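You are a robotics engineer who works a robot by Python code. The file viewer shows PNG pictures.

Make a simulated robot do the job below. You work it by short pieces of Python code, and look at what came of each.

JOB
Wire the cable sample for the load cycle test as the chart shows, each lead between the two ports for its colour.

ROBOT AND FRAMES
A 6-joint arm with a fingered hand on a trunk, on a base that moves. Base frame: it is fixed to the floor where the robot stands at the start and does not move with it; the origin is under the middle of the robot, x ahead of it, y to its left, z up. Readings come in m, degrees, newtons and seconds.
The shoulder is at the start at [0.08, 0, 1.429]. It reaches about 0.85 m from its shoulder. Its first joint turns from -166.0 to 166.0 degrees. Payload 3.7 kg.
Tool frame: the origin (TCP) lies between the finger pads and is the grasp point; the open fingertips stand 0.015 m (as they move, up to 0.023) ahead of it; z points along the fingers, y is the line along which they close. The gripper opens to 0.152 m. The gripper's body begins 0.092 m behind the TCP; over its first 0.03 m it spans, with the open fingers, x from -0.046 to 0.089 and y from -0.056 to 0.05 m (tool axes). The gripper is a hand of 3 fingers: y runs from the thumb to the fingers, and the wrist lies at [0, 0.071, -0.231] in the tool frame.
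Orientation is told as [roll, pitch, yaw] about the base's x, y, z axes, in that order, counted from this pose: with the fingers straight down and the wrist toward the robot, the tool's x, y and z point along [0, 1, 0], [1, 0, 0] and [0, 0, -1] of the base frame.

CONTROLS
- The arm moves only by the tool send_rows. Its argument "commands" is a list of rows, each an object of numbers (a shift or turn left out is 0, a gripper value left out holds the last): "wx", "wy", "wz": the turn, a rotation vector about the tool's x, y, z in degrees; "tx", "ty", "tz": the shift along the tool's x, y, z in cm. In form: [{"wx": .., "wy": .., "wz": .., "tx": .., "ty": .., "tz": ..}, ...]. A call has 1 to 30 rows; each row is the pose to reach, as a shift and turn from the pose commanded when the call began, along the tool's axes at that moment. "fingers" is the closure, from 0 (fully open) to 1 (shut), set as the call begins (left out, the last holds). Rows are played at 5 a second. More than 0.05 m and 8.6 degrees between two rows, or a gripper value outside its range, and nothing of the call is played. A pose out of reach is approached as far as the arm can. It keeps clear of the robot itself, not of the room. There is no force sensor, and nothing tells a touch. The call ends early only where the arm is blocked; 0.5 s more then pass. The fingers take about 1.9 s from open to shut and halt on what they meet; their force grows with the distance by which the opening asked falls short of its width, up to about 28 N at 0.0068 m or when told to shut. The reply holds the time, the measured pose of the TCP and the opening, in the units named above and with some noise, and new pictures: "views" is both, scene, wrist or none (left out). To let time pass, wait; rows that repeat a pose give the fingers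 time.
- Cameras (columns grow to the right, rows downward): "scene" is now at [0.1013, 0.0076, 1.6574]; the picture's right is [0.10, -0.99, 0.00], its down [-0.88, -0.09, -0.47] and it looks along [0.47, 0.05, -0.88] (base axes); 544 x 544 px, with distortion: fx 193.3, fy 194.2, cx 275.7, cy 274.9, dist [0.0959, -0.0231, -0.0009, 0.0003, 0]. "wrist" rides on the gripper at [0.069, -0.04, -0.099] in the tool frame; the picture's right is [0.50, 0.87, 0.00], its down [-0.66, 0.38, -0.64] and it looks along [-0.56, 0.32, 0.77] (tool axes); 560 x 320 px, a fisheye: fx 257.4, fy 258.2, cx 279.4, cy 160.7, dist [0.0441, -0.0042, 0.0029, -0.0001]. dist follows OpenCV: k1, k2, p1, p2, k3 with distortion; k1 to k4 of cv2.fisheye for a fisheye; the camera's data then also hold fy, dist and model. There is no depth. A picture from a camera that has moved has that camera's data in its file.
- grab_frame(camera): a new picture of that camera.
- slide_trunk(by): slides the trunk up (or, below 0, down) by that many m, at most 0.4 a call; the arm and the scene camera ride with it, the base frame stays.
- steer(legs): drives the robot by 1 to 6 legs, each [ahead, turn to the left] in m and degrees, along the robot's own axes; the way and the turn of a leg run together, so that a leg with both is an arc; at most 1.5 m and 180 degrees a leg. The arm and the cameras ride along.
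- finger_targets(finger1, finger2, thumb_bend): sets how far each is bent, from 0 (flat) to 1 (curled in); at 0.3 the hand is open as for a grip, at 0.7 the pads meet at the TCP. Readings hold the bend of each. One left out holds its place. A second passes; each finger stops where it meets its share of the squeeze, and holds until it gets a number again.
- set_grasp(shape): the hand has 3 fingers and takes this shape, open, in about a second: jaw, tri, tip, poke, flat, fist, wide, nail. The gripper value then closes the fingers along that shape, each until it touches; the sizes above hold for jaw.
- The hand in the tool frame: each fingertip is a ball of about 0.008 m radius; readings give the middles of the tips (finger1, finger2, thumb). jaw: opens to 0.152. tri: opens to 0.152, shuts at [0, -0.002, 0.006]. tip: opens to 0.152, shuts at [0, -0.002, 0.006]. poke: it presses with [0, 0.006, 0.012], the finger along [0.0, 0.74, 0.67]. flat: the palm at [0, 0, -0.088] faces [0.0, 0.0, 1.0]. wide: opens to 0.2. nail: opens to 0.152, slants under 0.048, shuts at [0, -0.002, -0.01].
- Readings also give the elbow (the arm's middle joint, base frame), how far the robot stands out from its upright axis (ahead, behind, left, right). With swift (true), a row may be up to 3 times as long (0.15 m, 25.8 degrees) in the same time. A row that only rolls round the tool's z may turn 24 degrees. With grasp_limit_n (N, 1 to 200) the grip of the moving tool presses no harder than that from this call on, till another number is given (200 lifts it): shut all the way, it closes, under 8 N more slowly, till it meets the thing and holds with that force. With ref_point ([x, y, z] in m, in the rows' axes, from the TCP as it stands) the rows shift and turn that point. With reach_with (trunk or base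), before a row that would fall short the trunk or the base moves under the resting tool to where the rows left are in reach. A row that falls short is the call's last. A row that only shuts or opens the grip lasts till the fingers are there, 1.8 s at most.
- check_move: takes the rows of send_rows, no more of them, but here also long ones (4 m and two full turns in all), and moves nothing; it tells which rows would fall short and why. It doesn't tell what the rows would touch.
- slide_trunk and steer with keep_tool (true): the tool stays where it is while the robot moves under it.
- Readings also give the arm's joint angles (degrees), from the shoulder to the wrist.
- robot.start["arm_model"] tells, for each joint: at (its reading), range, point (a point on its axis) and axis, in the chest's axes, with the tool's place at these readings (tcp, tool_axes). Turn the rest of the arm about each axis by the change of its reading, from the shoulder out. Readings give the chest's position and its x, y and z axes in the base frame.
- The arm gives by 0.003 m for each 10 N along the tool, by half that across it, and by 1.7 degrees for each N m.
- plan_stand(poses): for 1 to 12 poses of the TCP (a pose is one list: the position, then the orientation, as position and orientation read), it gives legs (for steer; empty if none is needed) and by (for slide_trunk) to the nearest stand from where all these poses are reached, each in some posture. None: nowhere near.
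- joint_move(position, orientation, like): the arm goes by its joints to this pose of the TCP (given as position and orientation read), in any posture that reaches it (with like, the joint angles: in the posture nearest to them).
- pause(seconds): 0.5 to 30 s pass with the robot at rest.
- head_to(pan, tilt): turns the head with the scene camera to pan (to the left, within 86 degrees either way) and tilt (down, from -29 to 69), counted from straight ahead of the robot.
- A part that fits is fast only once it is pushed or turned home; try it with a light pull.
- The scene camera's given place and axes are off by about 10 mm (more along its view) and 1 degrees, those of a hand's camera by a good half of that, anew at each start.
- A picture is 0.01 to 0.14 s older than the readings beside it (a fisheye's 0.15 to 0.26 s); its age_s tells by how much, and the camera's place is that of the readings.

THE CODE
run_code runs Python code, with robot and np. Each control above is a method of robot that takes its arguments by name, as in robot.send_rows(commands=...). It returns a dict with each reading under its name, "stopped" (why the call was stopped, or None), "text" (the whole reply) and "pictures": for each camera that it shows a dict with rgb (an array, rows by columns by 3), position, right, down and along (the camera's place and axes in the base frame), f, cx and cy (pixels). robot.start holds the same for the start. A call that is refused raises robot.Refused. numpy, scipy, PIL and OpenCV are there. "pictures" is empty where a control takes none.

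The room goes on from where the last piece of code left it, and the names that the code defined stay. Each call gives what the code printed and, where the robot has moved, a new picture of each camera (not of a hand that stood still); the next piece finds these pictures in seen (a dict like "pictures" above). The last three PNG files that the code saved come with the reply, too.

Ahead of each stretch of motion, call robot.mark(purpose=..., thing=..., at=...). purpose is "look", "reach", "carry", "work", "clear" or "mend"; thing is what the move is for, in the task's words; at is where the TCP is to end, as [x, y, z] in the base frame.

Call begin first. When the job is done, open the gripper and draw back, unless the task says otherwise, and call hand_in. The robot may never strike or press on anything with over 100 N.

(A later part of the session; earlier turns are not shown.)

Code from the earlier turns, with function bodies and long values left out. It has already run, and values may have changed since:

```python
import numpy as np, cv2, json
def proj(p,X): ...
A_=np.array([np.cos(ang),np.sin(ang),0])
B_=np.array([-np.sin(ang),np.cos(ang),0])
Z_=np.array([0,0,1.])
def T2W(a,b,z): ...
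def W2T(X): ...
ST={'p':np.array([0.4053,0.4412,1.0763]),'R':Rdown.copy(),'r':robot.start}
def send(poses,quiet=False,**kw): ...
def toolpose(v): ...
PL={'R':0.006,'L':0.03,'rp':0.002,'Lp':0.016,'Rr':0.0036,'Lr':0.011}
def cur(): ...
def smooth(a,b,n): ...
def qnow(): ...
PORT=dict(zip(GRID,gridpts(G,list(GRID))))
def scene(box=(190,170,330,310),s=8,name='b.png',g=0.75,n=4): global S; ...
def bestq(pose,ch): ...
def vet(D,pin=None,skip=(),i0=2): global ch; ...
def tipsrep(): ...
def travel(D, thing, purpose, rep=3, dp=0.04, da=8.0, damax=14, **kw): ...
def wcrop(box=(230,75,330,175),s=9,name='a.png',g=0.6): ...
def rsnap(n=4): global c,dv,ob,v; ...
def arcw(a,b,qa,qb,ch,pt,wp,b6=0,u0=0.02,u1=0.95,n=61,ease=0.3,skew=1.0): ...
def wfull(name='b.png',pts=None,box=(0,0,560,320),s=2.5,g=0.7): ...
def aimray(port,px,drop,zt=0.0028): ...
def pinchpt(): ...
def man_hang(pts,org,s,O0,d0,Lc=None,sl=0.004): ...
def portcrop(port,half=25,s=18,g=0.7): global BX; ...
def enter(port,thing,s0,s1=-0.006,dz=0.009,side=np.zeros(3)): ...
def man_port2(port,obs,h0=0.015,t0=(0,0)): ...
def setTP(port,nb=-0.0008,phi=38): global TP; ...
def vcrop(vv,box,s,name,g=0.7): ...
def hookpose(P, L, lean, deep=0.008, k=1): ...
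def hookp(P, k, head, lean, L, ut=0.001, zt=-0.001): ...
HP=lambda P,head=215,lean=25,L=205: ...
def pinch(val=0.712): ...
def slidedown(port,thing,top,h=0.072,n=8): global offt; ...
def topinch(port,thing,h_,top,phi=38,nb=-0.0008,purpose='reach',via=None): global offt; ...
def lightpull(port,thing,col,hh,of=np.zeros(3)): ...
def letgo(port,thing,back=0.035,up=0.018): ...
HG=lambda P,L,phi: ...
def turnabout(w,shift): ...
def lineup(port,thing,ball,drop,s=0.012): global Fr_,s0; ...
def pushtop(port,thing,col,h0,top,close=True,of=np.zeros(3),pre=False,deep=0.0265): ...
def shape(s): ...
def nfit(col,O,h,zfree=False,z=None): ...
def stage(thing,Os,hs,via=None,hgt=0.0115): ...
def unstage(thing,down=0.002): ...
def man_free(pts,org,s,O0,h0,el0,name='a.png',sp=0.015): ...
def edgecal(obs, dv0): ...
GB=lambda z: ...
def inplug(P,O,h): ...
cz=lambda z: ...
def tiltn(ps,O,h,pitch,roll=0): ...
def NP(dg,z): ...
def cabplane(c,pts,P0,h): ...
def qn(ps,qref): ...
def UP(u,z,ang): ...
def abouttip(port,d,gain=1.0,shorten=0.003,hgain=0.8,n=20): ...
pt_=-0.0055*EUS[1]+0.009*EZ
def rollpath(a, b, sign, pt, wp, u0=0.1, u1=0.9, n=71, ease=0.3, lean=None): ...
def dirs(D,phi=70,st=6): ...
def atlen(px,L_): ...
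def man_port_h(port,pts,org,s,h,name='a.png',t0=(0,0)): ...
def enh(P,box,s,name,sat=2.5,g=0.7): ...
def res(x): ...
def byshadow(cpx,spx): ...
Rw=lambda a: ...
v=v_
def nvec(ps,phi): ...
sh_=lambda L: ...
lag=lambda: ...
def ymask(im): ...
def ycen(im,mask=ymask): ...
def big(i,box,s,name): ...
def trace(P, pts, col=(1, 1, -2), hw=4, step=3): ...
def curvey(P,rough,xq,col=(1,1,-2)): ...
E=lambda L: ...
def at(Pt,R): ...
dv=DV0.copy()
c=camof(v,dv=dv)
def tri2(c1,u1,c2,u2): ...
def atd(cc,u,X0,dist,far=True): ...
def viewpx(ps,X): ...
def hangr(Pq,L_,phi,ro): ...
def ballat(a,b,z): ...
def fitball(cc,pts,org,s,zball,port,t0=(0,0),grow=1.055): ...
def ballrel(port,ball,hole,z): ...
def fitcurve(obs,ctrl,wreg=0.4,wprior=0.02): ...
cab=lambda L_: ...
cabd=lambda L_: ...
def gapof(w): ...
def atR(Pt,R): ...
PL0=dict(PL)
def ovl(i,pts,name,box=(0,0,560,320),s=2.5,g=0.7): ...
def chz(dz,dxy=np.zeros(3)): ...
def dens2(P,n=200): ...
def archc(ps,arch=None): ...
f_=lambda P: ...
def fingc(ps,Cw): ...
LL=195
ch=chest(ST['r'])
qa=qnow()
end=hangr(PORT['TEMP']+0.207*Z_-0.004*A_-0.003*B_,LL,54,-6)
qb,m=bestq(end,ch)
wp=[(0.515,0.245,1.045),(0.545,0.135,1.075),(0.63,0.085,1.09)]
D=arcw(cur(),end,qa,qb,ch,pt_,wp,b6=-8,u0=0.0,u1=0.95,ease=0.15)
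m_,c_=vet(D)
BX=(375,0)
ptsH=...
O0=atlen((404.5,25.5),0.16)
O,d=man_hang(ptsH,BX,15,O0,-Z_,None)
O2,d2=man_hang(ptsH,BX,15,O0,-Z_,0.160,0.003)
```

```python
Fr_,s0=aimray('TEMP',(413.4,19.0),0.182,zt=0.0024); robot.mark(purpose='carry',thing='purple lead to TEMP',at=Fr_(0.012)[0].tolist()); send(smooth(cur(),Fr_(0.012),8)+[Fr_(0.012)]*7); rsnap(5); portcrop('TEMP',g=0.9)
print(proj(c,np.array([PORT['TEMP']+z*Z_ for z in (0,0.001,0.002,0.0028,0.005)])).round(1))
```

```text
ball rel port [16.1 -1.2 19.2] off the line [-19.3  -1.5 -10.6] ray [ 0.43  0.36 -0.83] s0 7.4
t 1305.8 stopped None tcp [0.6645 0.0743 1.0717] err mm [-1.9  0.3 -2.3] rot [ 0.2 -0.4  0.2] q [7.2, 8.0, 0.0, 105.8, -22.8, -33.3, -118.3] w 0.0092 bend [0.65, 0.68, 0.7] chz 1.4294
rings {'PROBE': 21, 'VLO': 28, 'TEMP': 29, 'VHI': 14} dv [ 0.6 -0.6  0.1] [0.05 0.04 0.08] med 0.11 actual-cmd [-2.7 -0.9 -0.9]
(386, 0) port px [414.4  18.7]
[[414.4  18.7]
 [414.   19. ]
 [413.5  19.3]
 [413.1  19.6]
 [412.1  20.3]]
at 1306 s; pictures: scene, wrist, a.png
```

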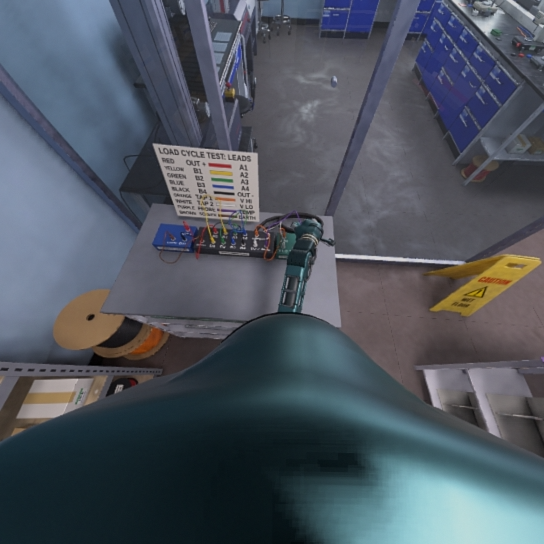

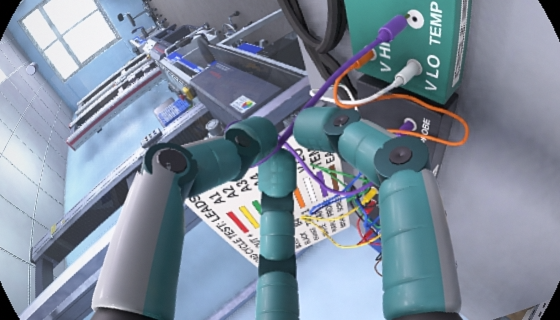

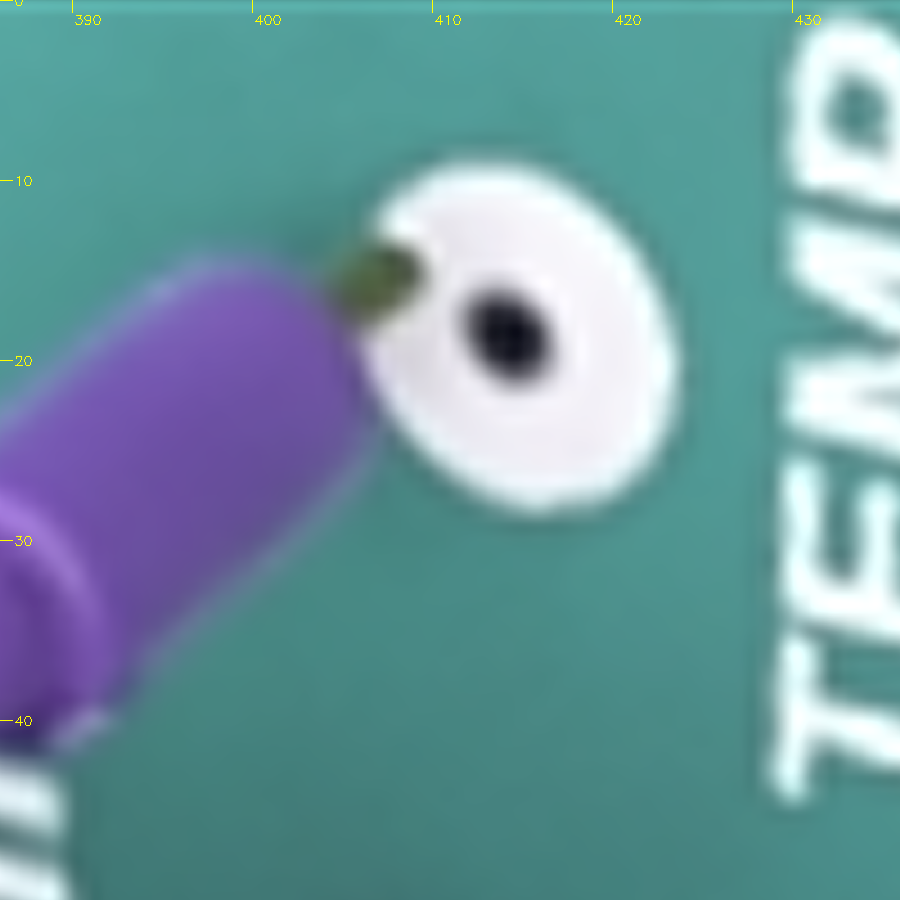

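```python
rsnap(6); BX=(368,0); wcrop((368,0,428,50),20,'b.png',0.9); wfull('a.png',None,(230,0,480,220),4.5,0.8)
```

```text
rings {'PROBE': 21, 'VLO': 28, 'TEMP': 29, 'VHI': 14} dv [ 0.7 -0.7  0.1] [0.05 0.04 0.08] med 0.11 actual-cmd [-2.7 -0.9 -0.9]
at 1306 s; pictures: b.png, a.png
```

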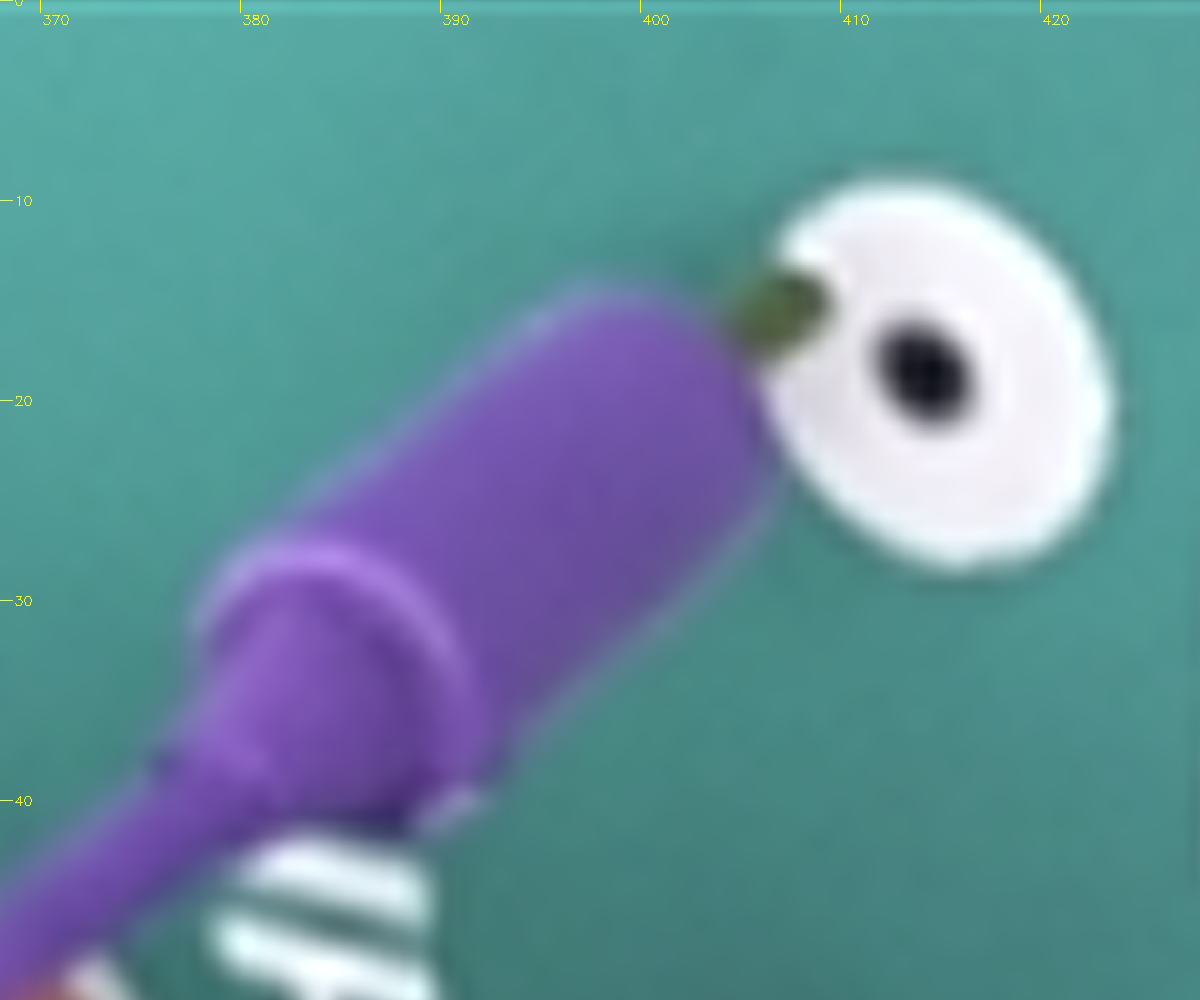

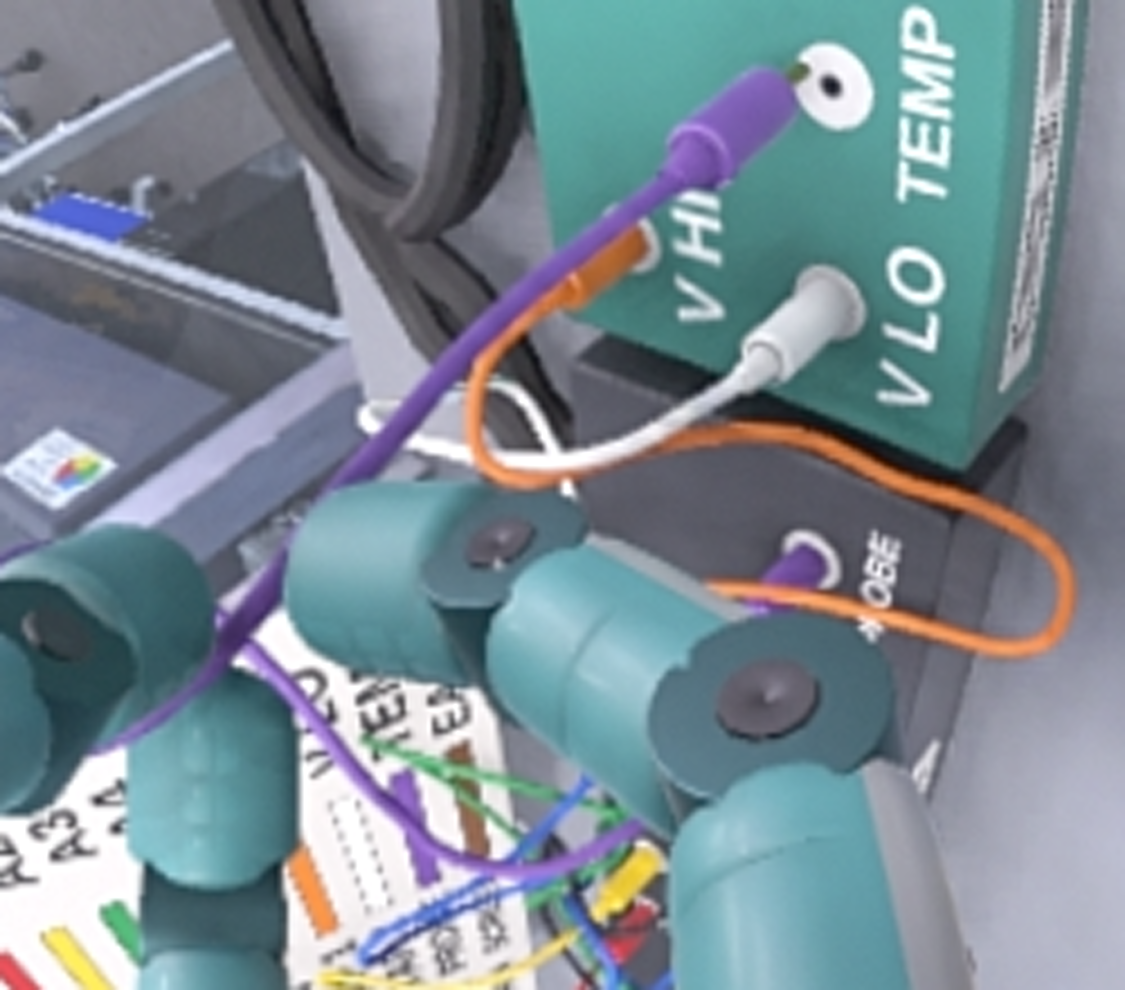

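```python
ptsH={'side':[(340,468),(520,330),(560,690),(720,560)],'front':[(615,281),(700,310),(762,390),(783,460)],'back':[(190,630),(230,560),(310,535),(400,570),(495,725),(460,812)],'pin':[(750,283),(785,352)],'apex':[(828,285)]}
PL['R']=PL0['R']*1.055
O0=atlen((399,22),0.166)
O,d=man_hang(ptsH,BX,20,O0,-Z_,None)
O2,d2=man_hang(ptsH,BX,20,O0,-Z_,0.166,0.003)
PL.update(PL0)
for O_,d_ in ((O,d),(O2,d2)):
    Bl=O_+0.0162*d_; print('ball',proj(c,Bl).round(1),(W2T(Bl-PORT['TEMP'])*1000).round(1),'drop',round(pinchpt()[2]-Bl[2],4))
```

```text
manfit [-1.7 -0.4  0.4  8.5 -3.5] sd [2.  0.4 2.8 1.1 1.1] rms 0.28
O [0.6974 0.0725 0.9087] from pinch [ 0.0236 -0.0033 -0.1636] 0.1653 tilt [ 4.8 -2. ]
manfit [-1.5 -0.4  0.1  8.4 -3.6] sd [1.4 0.3 2.  1.  1. ] rms 0.28
O [0.6976 0.0726 0.9084] from pinch [ 0.0237 -0.0032 -0.1639] 0.1656 tilt [ 4.8 -2.1]
ball [[407.5  14.8]] [ -3.  -10.8  19.5] drop 0.1797
ball [[407.5  14.8]] [ -2.9 -10.7  19.2] drop 0.18
at 1306 s; pictures: a.png
```

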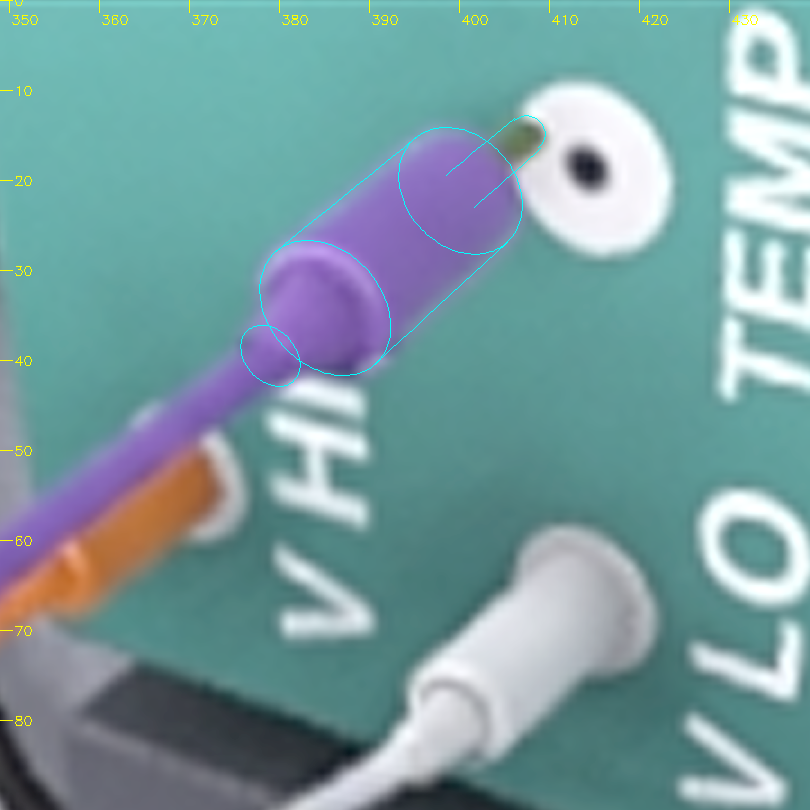

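```python
r=robot.pause(seconds=2.0); ST['r']=r; rsnap(5); wcrop((385,0,425,36),25,'a.png',0.9)
```

```text
rings {'PROBE': 21, 'VLO': 28, 'TEMP': 28, 'VHI': 15} dv [ 0.6 -0.6 -0.1] [0.06 0.02 0.07] med 0.12 actual-cmd [-2.8 -0.8 -1.1]
at 1308 s; pictures: scene, wrist, a.png
```

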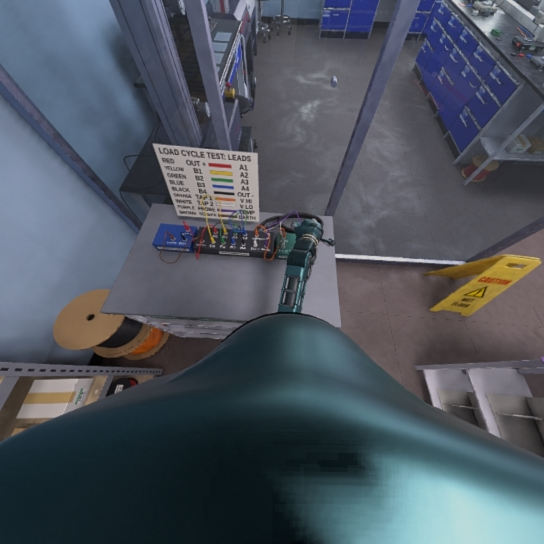

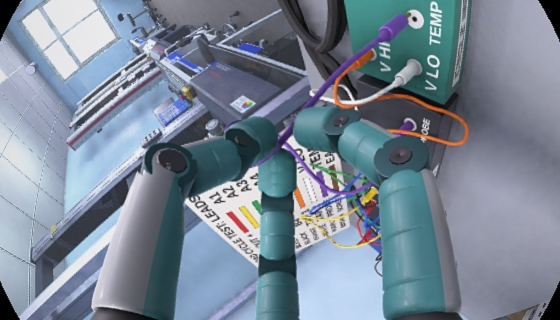

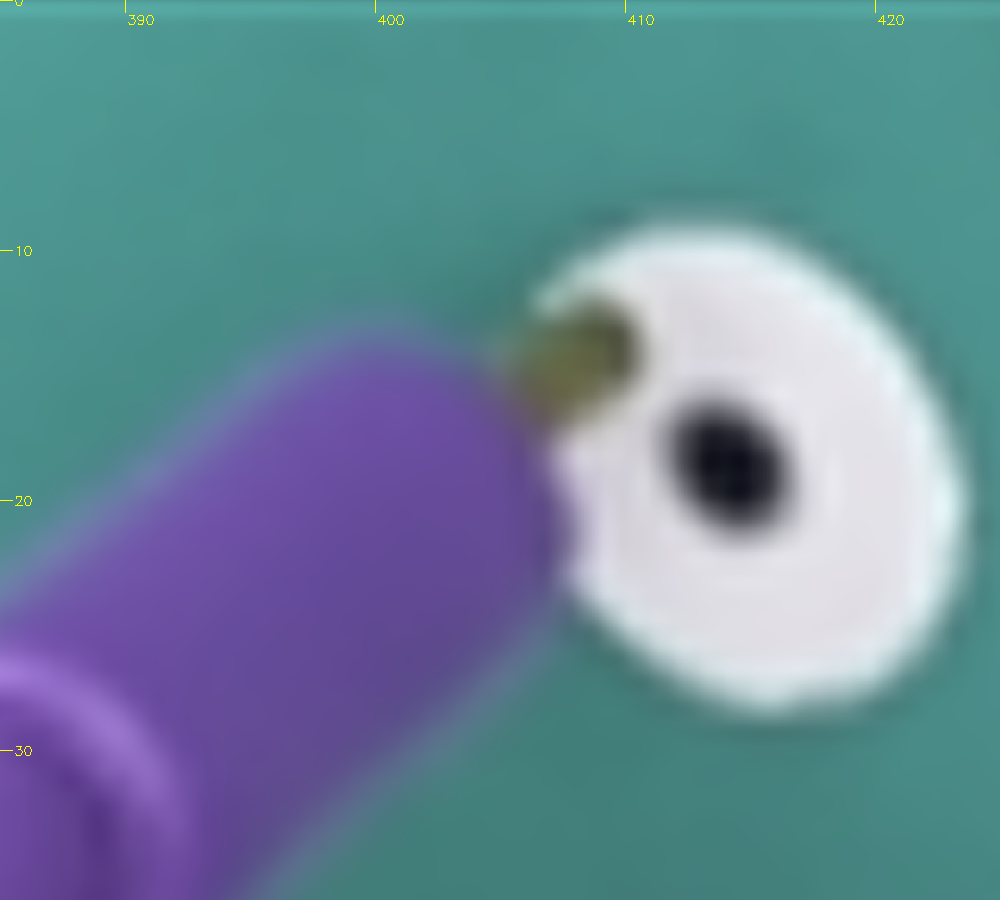

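```python
Fr_,s0=aimray('TEMP',(408.3,14.4),0.181,zt=0.0024); tg=Fr_(0.009); robot.mark(purpose='carry',thing='purple lead to TEMP',at=tg[0].tolist()); send(smooth(cur(),tg,9)+[tg]*9); rsnap(5); wcrop((385,0,425,36),25,'a.png',0.9)
print(proj(c,np.array([PORT['TEMP']+z*Z_ for z in (0,0.001,0.002,0.0028,0.005)])).round(1))
```

```text
ball rel port [-1.4 -9.3 14.8] off the line [-4.9  4.4 -0.8] ray [ 0.45  0.35 -0.82] s0 14.1
t 1311.5 stopped None tcp [0.661  0.0787 1.066 ] err mm [-2.7 -1.4 -3. ] rot [ 0.2 -0.4  0.2] q [6.1, 7.2, 0.0, 105.6, -25.1, -32.9, -116.0] w 0.0092 bend [0.65, 0.68, 0.7] chz 1.4294
rings {'PROBE': 21, 'VLO': 27, 'TEMP': 28, 'VHI': 21} dv [-0.7 -1.2  0.8] [-0.01  0.07  0.2 ] med 0.13 actual-cmd [-2.4 -0.2 -1.8]
[[409.5  13.4]
 [409.   13.8]
 [408.6  14.1]
 [408.2  14.3]
 [407.1  15. ]]
at 1312 s; pictures: scene, wrist, a.png
```

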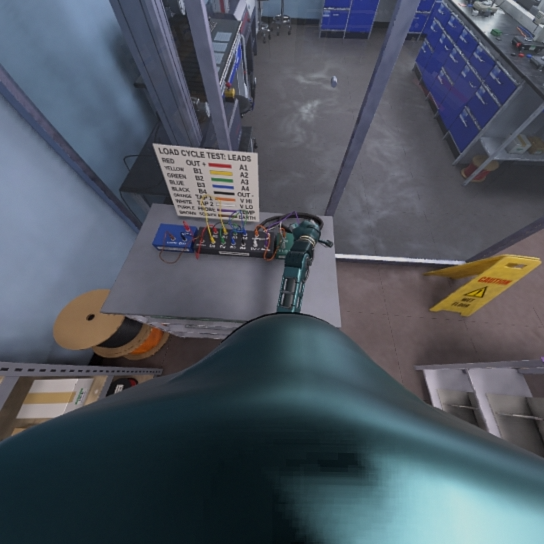

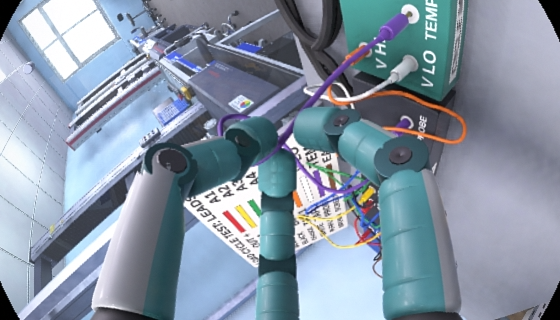

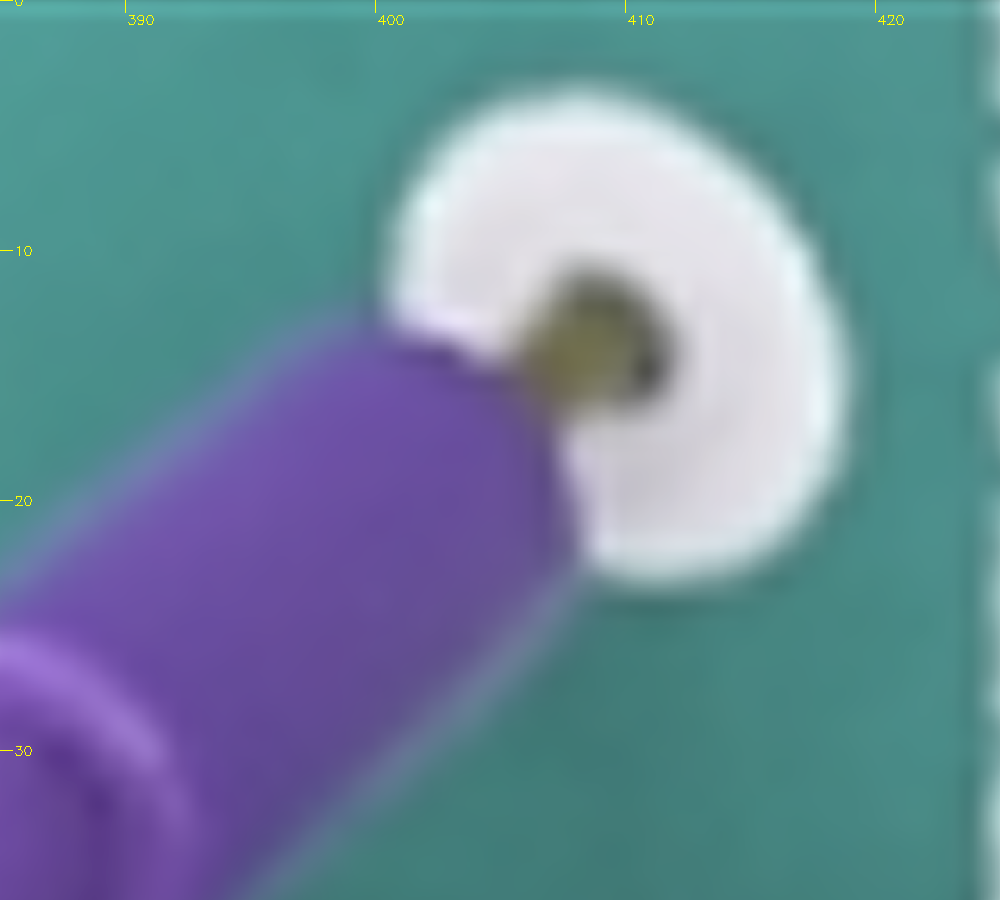

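```python
Fr_,s0=aimray('TEMP',(408.55,14.0),0.181,zt=0.0020)
ss=np.arange(s0-0.0005,-0.0042,-0.0009); last=Fr_(ss[-1]); rows=[Fr_(x) for x in ss]+[(last[0]-f*0.004*Z_,last[1]) for f in (0.25,0.5,0.75,1,1,1,1)]
print(len(rows))
robot.mark(purpose='carry',thing='purple lead into TEMP',at=rows[-1][0].tolist()); send(rows); rsnap(5); BX=(365,0); wcrop((365,0,425,50),18,'a.png',0.9); print(proj(c,PORT['TEMP']))
```

```text
ball rel port [-3.9 -3.1  9.2] off the line [-0.  0.  0.] ray [ 0.45  0.35 -0.82] s0 8.7
21
t 1315.8 stopped None tcp [0.6669 0.0844 1.0515] err mm [-2.2 -0.1 -3.5] rot [ 0.2 -0.4  0.2] q [5.4, 7.5, 0.0, 102.1, -28.8, -30.3, -112.0] w 0.0092 bend [0.65, 0.68, 0.7] chz 1.4294
rings {'PROBE': 22, 'VLO': 27, 'TEMP': 27, 'VHI': 25} dv [ 1.1 -1.  -0.3] [0.1  0.02 0.11] med 0.11 actual-cmd [-2.3 -1.3 -1.6]
[[407.5812  15.3393]]
at 1316 s; pictures: scene, wrist, a.png
```

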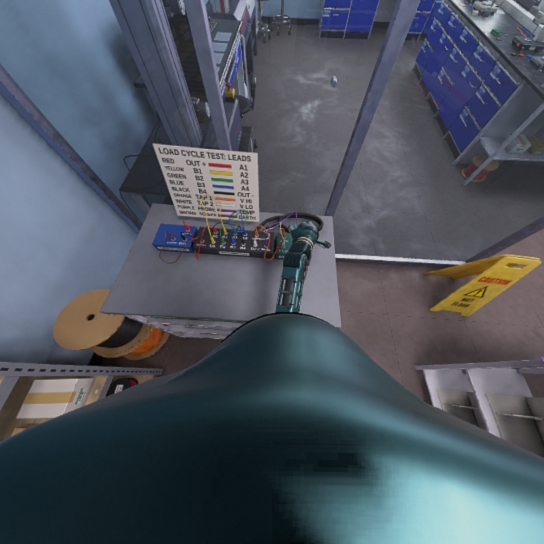

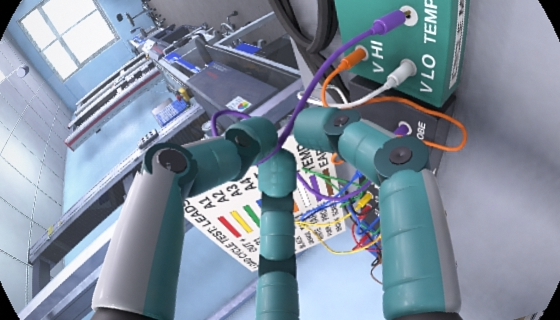

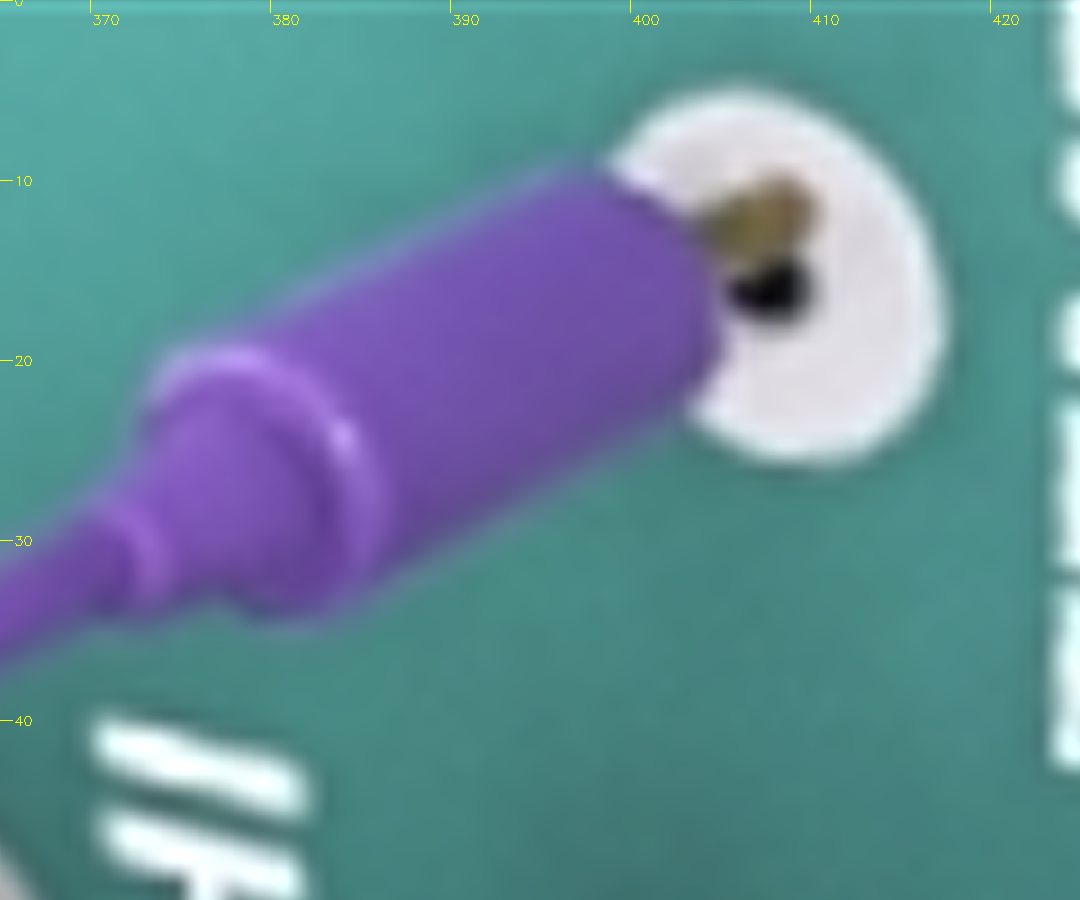

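```python
print('ball now',ballrel('TEMP',(408.1,11.9),(407.6,15.4),0.002).round(1),'pinch over port',(W2T(pinchpt()-PORT['TEMP'])*1000).round(1))
p0,R0_=cur(); tg=(Fr_(0.0)[0]+0.0015*Z_+0.001*B_,R0_); print((W2T(tg[0]-p0)*1000).round(1))
robot.mark(purpose='mend',thing='purple plug over TEMP',at=tg[0].tolist()); send(smooth(cur(),tg,10)+[tg]*10); rsnap(5); BX=(368,0); wcrop((368,0,428,50),18,'a.png',0.9); print(proj(c,PORT['TEMP']),(W2T(pinchpt()-PORT['TEMP'])*1000).round(1))
```

```text
ball now [-1.7 -4.3  2. ] pinch over port [-24.8   3.1 179.6]
[-1.6 -0.2  8.4]
t 1319.9 stopped None tcp [0.6652 0.0851 1.0589] err mm [-2.4  0.8 -4.4] rot [ 0.2 -0.4  0.2] q [5.4, 7.6, 0.0, 103.8, -27.3, -31.8, -113.7] w 0.0092 bend [0.65, 0.68, 0.7] chz 1.4294
rings {'PROBE': 21, 'VLO': 27, 'TEMP': 26, 'VHI': 21} dv [-1.  -0.3 -0.1] [0.03 0.06 0.2 ] med 0.12 actual-cmd [-2.  -0.9 -2.3]
[[410.3268  12.6477]] [-26.1   3.3 187.2]
at 1320 s; pictures: scene, wrist, a.png
```

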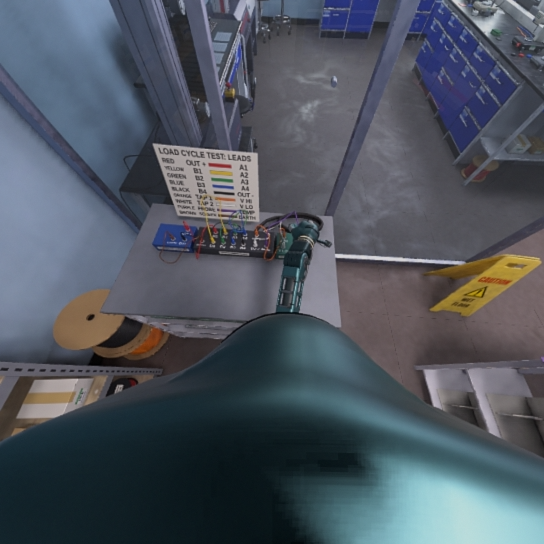

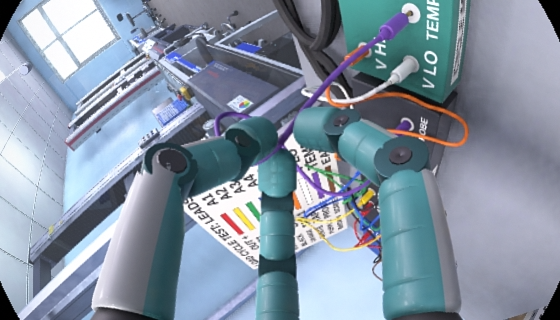

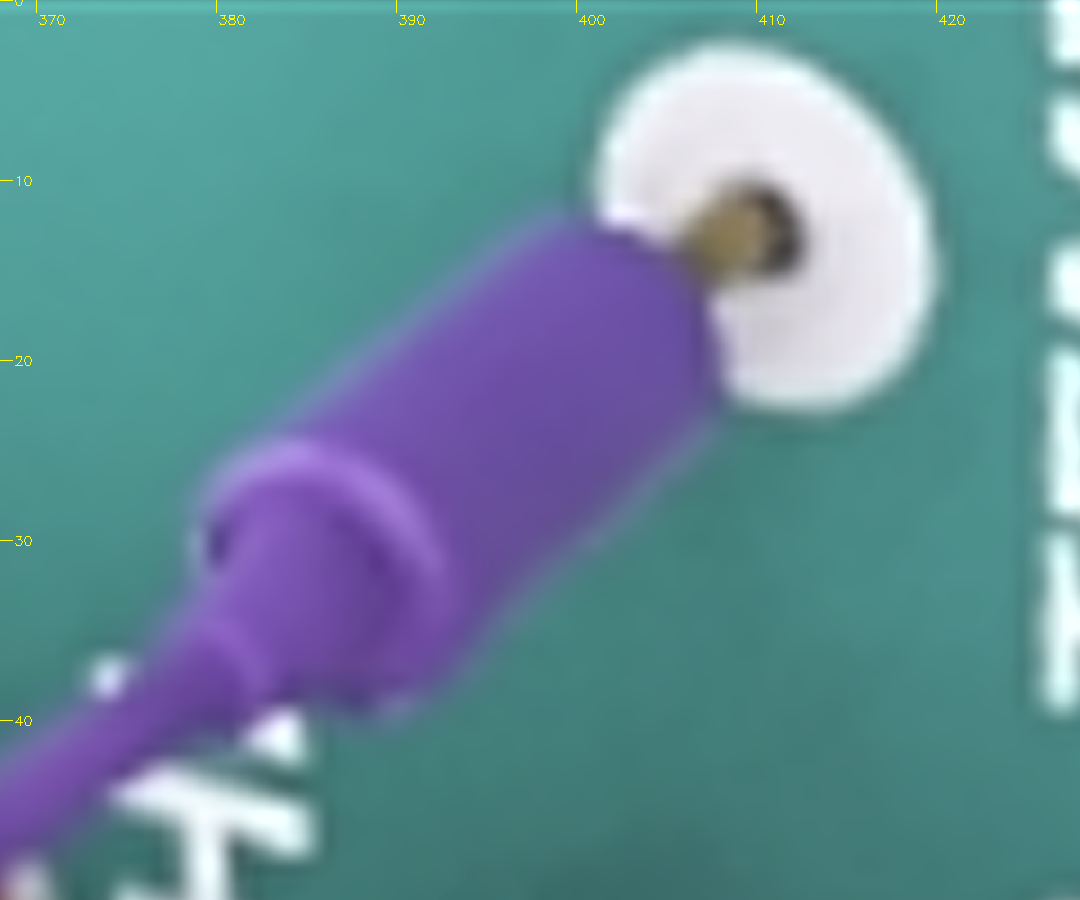

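```python
p,R=toolpose(v); print('pinchpt - aim point z',(pinchpt()-(p+dv[:3]+0.007*R[:,2]))[2])
Fr_,s0=aimray('TEMP',(408.7,12.9),0.178,zt=0.0020); tg=Fr_(0.0012)
robot.mark(purpose='carry',thing='purple lead into TEMP',at=tg[0].tolist()); send(smooth(cur(),tg,10)+[tg]*8); rsnap(5); wcrop((388,0,424,30),28,'a.png',0.9); print(proj(c,np.array([PORT['TEMP']+z*Z_ for z in (0,0.002,0.004)])).round(1),(W2T(pinchpt()-PORT['TEMP'])*1000).round(1))
```

```text
pinchpt - aim point z 0.0032968770154535587
ball rel port [-1.5 -1.9  6. ] off the line [-0.5  0.3 -0.2] ray [ 0.45  0.34 -0.83] s0 4.6
t 1323.6 stopped None tcp [0.6641 0.0853 1.058 ] err mm [-4.5 -0.4 -2.4] rot [ 0.2 -0.4  0.2] q [5.1, 7.4, 0.0, 103.4, -28.4, -31.5, -112.6] w 0.0092 bend [0.65, 0.68, 0.7] chz 1.4294
rings {'TAP2': 3, 'PROBE': 21, 'VLO': 28, 'TEMP': 22, 'VHI': 21} dv [ 0.4 -0.9  0.4] [0.11 0.   0.14] med 0.12 actual-cmd [-2.7 -0.1 -1.7]
[[409.1  11.1]
 [408.1  11.7]
 [407.   12.4]] [-25.7   5.5 184.9]
at 1324 s; pictures: scene, wrist, a.png
```

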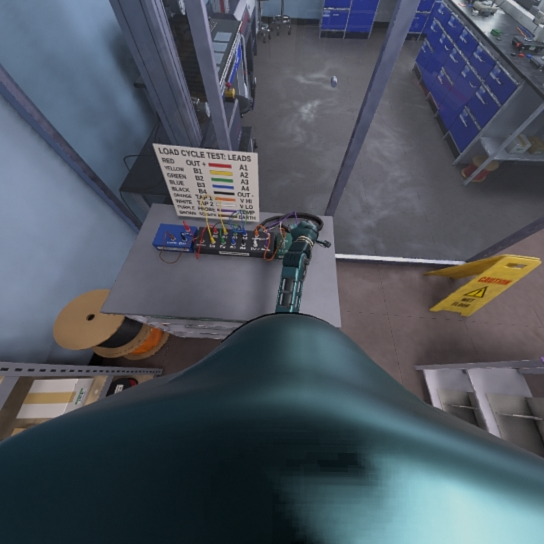

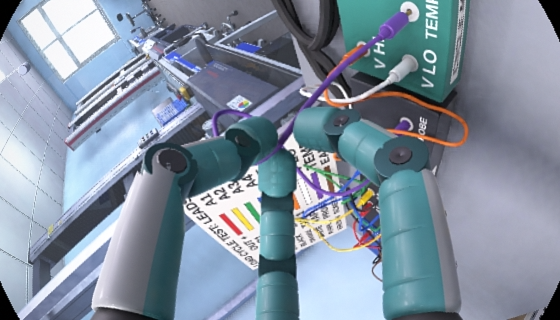

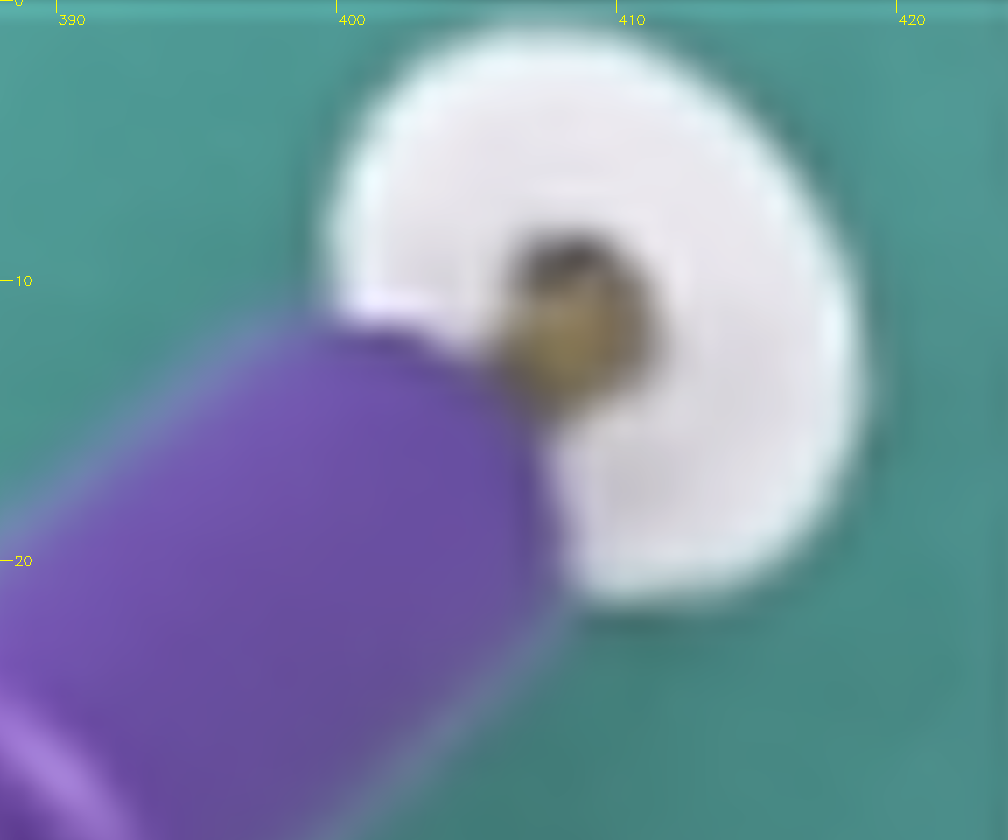

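```python
p0,R0_=cur(); st=[(0.5,0.1,-0.2),(1.0,0.3,-0.5),(1.4,0.4,-0.9),(1.7,0.5,-1.4),(1.8,0.5,-2),(1.9,0.5,-2.7),(2,0.5,-3.5),(2.1,0.5,-4.4),(2.2,0.5,-5.4),(2.3,0.5,-6.5),(2.4,0.5,-7.5),(2.5,0.5,-8.5)]
rows=[(p0+T2W(*x)/1000,R0_) for x in st]; rows+=[rows[-1]]*3
robot.mark(purpose='carry',thing='purple lead into TEMP',at=rows[-1][0].tolist()); send(rows); rsnap(5); BX=(365,0); wcrop((365,0,425,50),18,'a.png',0.9); print(proj(c,PORT['TEMP']),(W2T(pinchpt()-PORT['TEMP'])*1000).round(1))
```

```text
t 1326.7 stopped None tcp [0.668  0.0865 1.0486] err mm [-3.1  0.3 -3.3] rot [ 0.2 -0.4  0.2] q [5.0, 7.6, 0.0, 101.4, -30.1, -29.9, -110.7] w 0.0092 bend [0.65, 0.68, 0.7] chz 1.4294
rings {'PROBE': 21, 'VLO': 27, 'TEMP': 30, 'VHI': 25} dv [ 1.3 -1.6 -0.2] [ 0.05 -0.    0.12] med 0.1 actual-cmd [-2.7 -0.9 -1.2]
[[407.4138  14.3047]] [-23.3   5.3 176.9]
at 1327 s; pictures: scene, wrist, a.png
```

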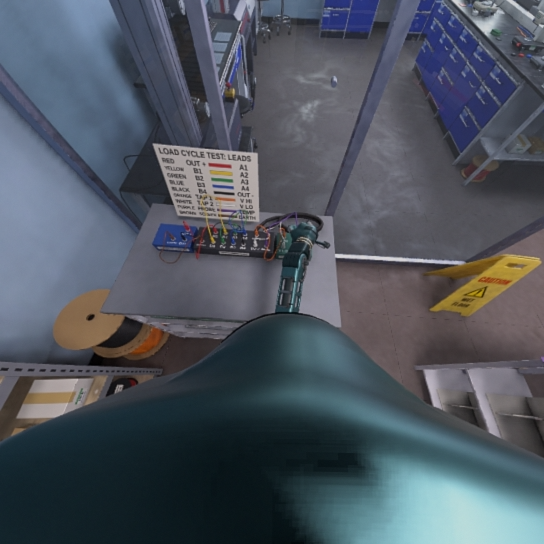

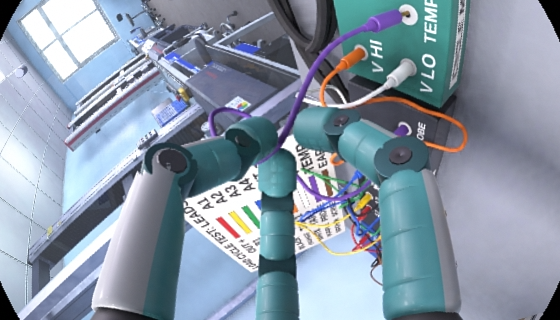

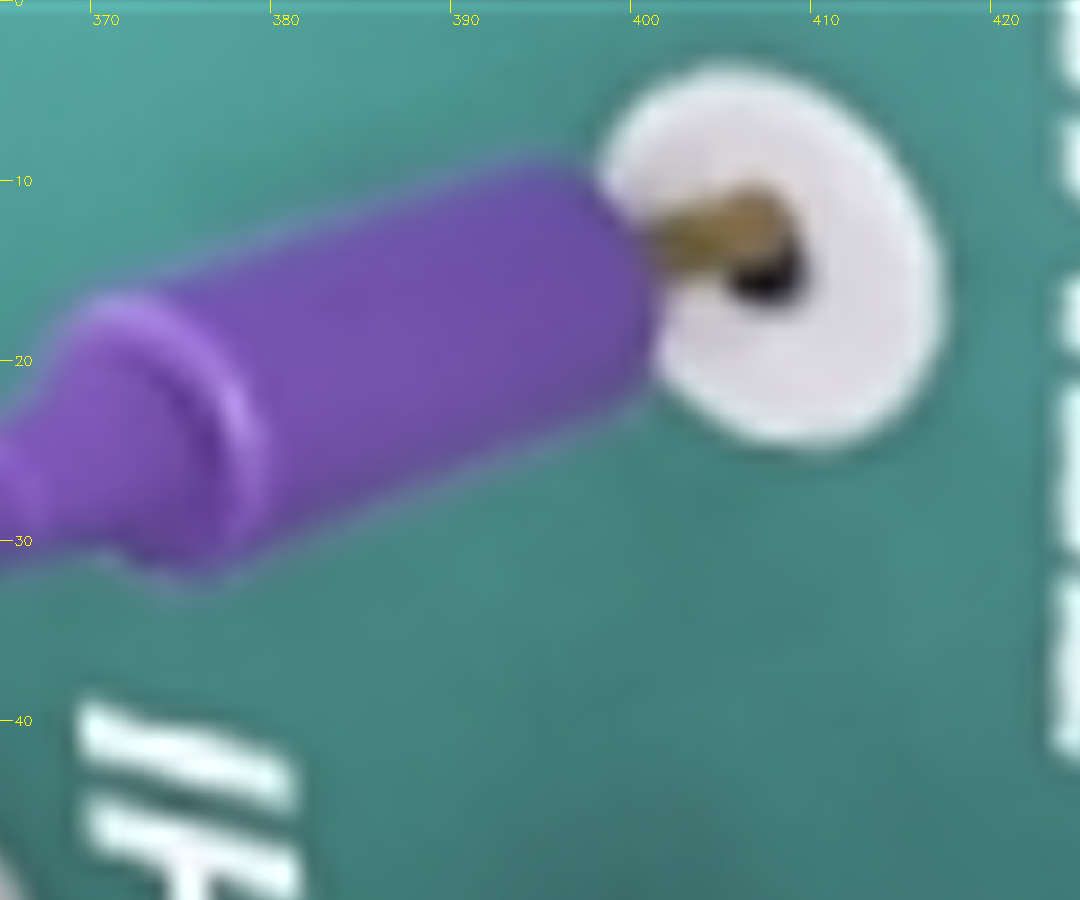

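```python
print('ball now',ballrel('TEMP',(406.7,12.5),(407.4,14.4),0.002).round(1))
p0,R0_=cur(); mid=(p0+T2W(0,0.0015,0.0075),R0_); tg=(p0+T2W(-0.0001,0.0026,0.0075),R0_)
robot.mark(purpose='mend',thing='purple plug over TEMP',at=tg[0].tolist()); send(smooth(cur(),tg,10)+[tg]*10); rsnap(5); wcrop((388,0,424,30),28,'a.png',0.9); print(proj(c,np.array([PORT['TEMP']+z*Z_ for z in (0,0.002,0.004,0.006)])).round(1),(W2T(pinchpt()-PORT['TEMP'])*1000).round(1))
```

```text
ball now [-0.4 -2.5  2. ]
t 1330.8 stopped None tcp [0.6682 0.0888 1.0566] err mm [-2.7 -0.  -2.8] rot [ 0.2 -0.4  0.2] q [4.6, 7.9, 0.0, 102.6, -29.5, -31.3, -111.5] w 0.0092 bend [0.65, 0.68, 0.7] chz 1.4294
rings {'PROBE': 21, 'VLO': 28, 'TEMP': 21, 'VHI': 22} dv [ 0.  -1.9  0.8] [0.03 0.03 0.07] med 0.11 actual-cmd [-2.3 -0.5 -2.3]
[[411.4   9.7]
 [410.4  10.3]
 [409.3  10.9]
 [408.3  11.6]] [-23.    8.2 183.3]
at 1331 s; pictures: scene, wrist, a.png
```

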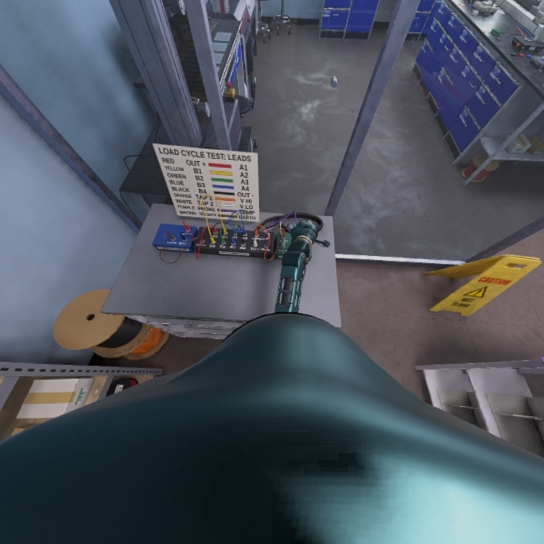

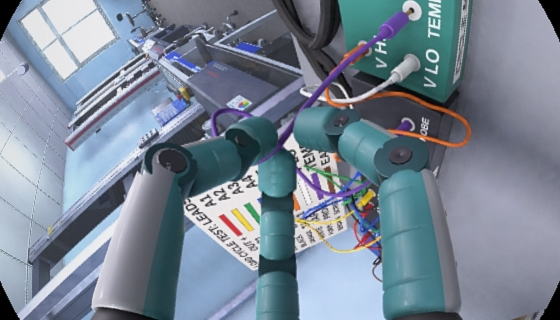

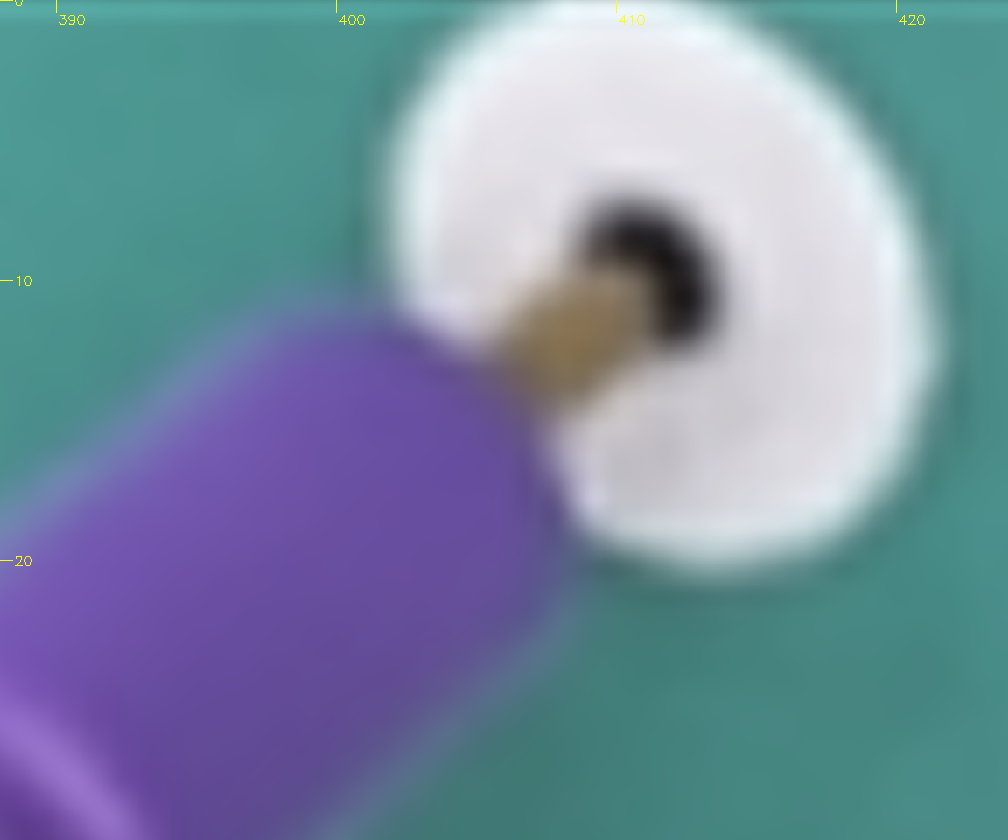

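```python
p0,R0_=cur(); rows=[(p0+T2W(0.02*z,0,-z)/1000,R0_) for z in (0.4,1,1.7,2.5,3.4,4.4,5.4,6.4,7.4,8.4,9.2)]; rows+=[rows[-1]]*3
robot.mark(purpose='carry',thing='purple lead into TEMP',at=rows[-1][0].tolist()); send(rows); rsnap(5); BX=(365,0); wcrop((365,0,425,50),18,'a.png',0.9); print(proj(c,PORT['TEMP']),(W2T(pinchpt()-PORT['TEMP'])*1000).round(1))
```

```text
t 1333.7 stopped None tcp [0.6684 0.0889 1.0468] err mm [-2.8  0.1 -3.4] rot [ 0.2 -0.4  0.2] q [4.6, 7.6, 0.0, 101.0, -31.0, -29.8, -109.7] w 0.0092 bend [0.65, 0.68, 0.7] chz 1.4294
rings {'PROBE': 22, 'VLO': 27, 'TEMP': 24, 'VHI': 21} dv [ 1.1 -1.3 -0.8] [0.04 0.04 0.21] med 0.12 actual-cmd [-1.8 -1.1 -1.4]
[[407.248   12.6178]] [-22.3   7.6 175. ]
at 1334 s; pictures: scene, wrist, a.png
```

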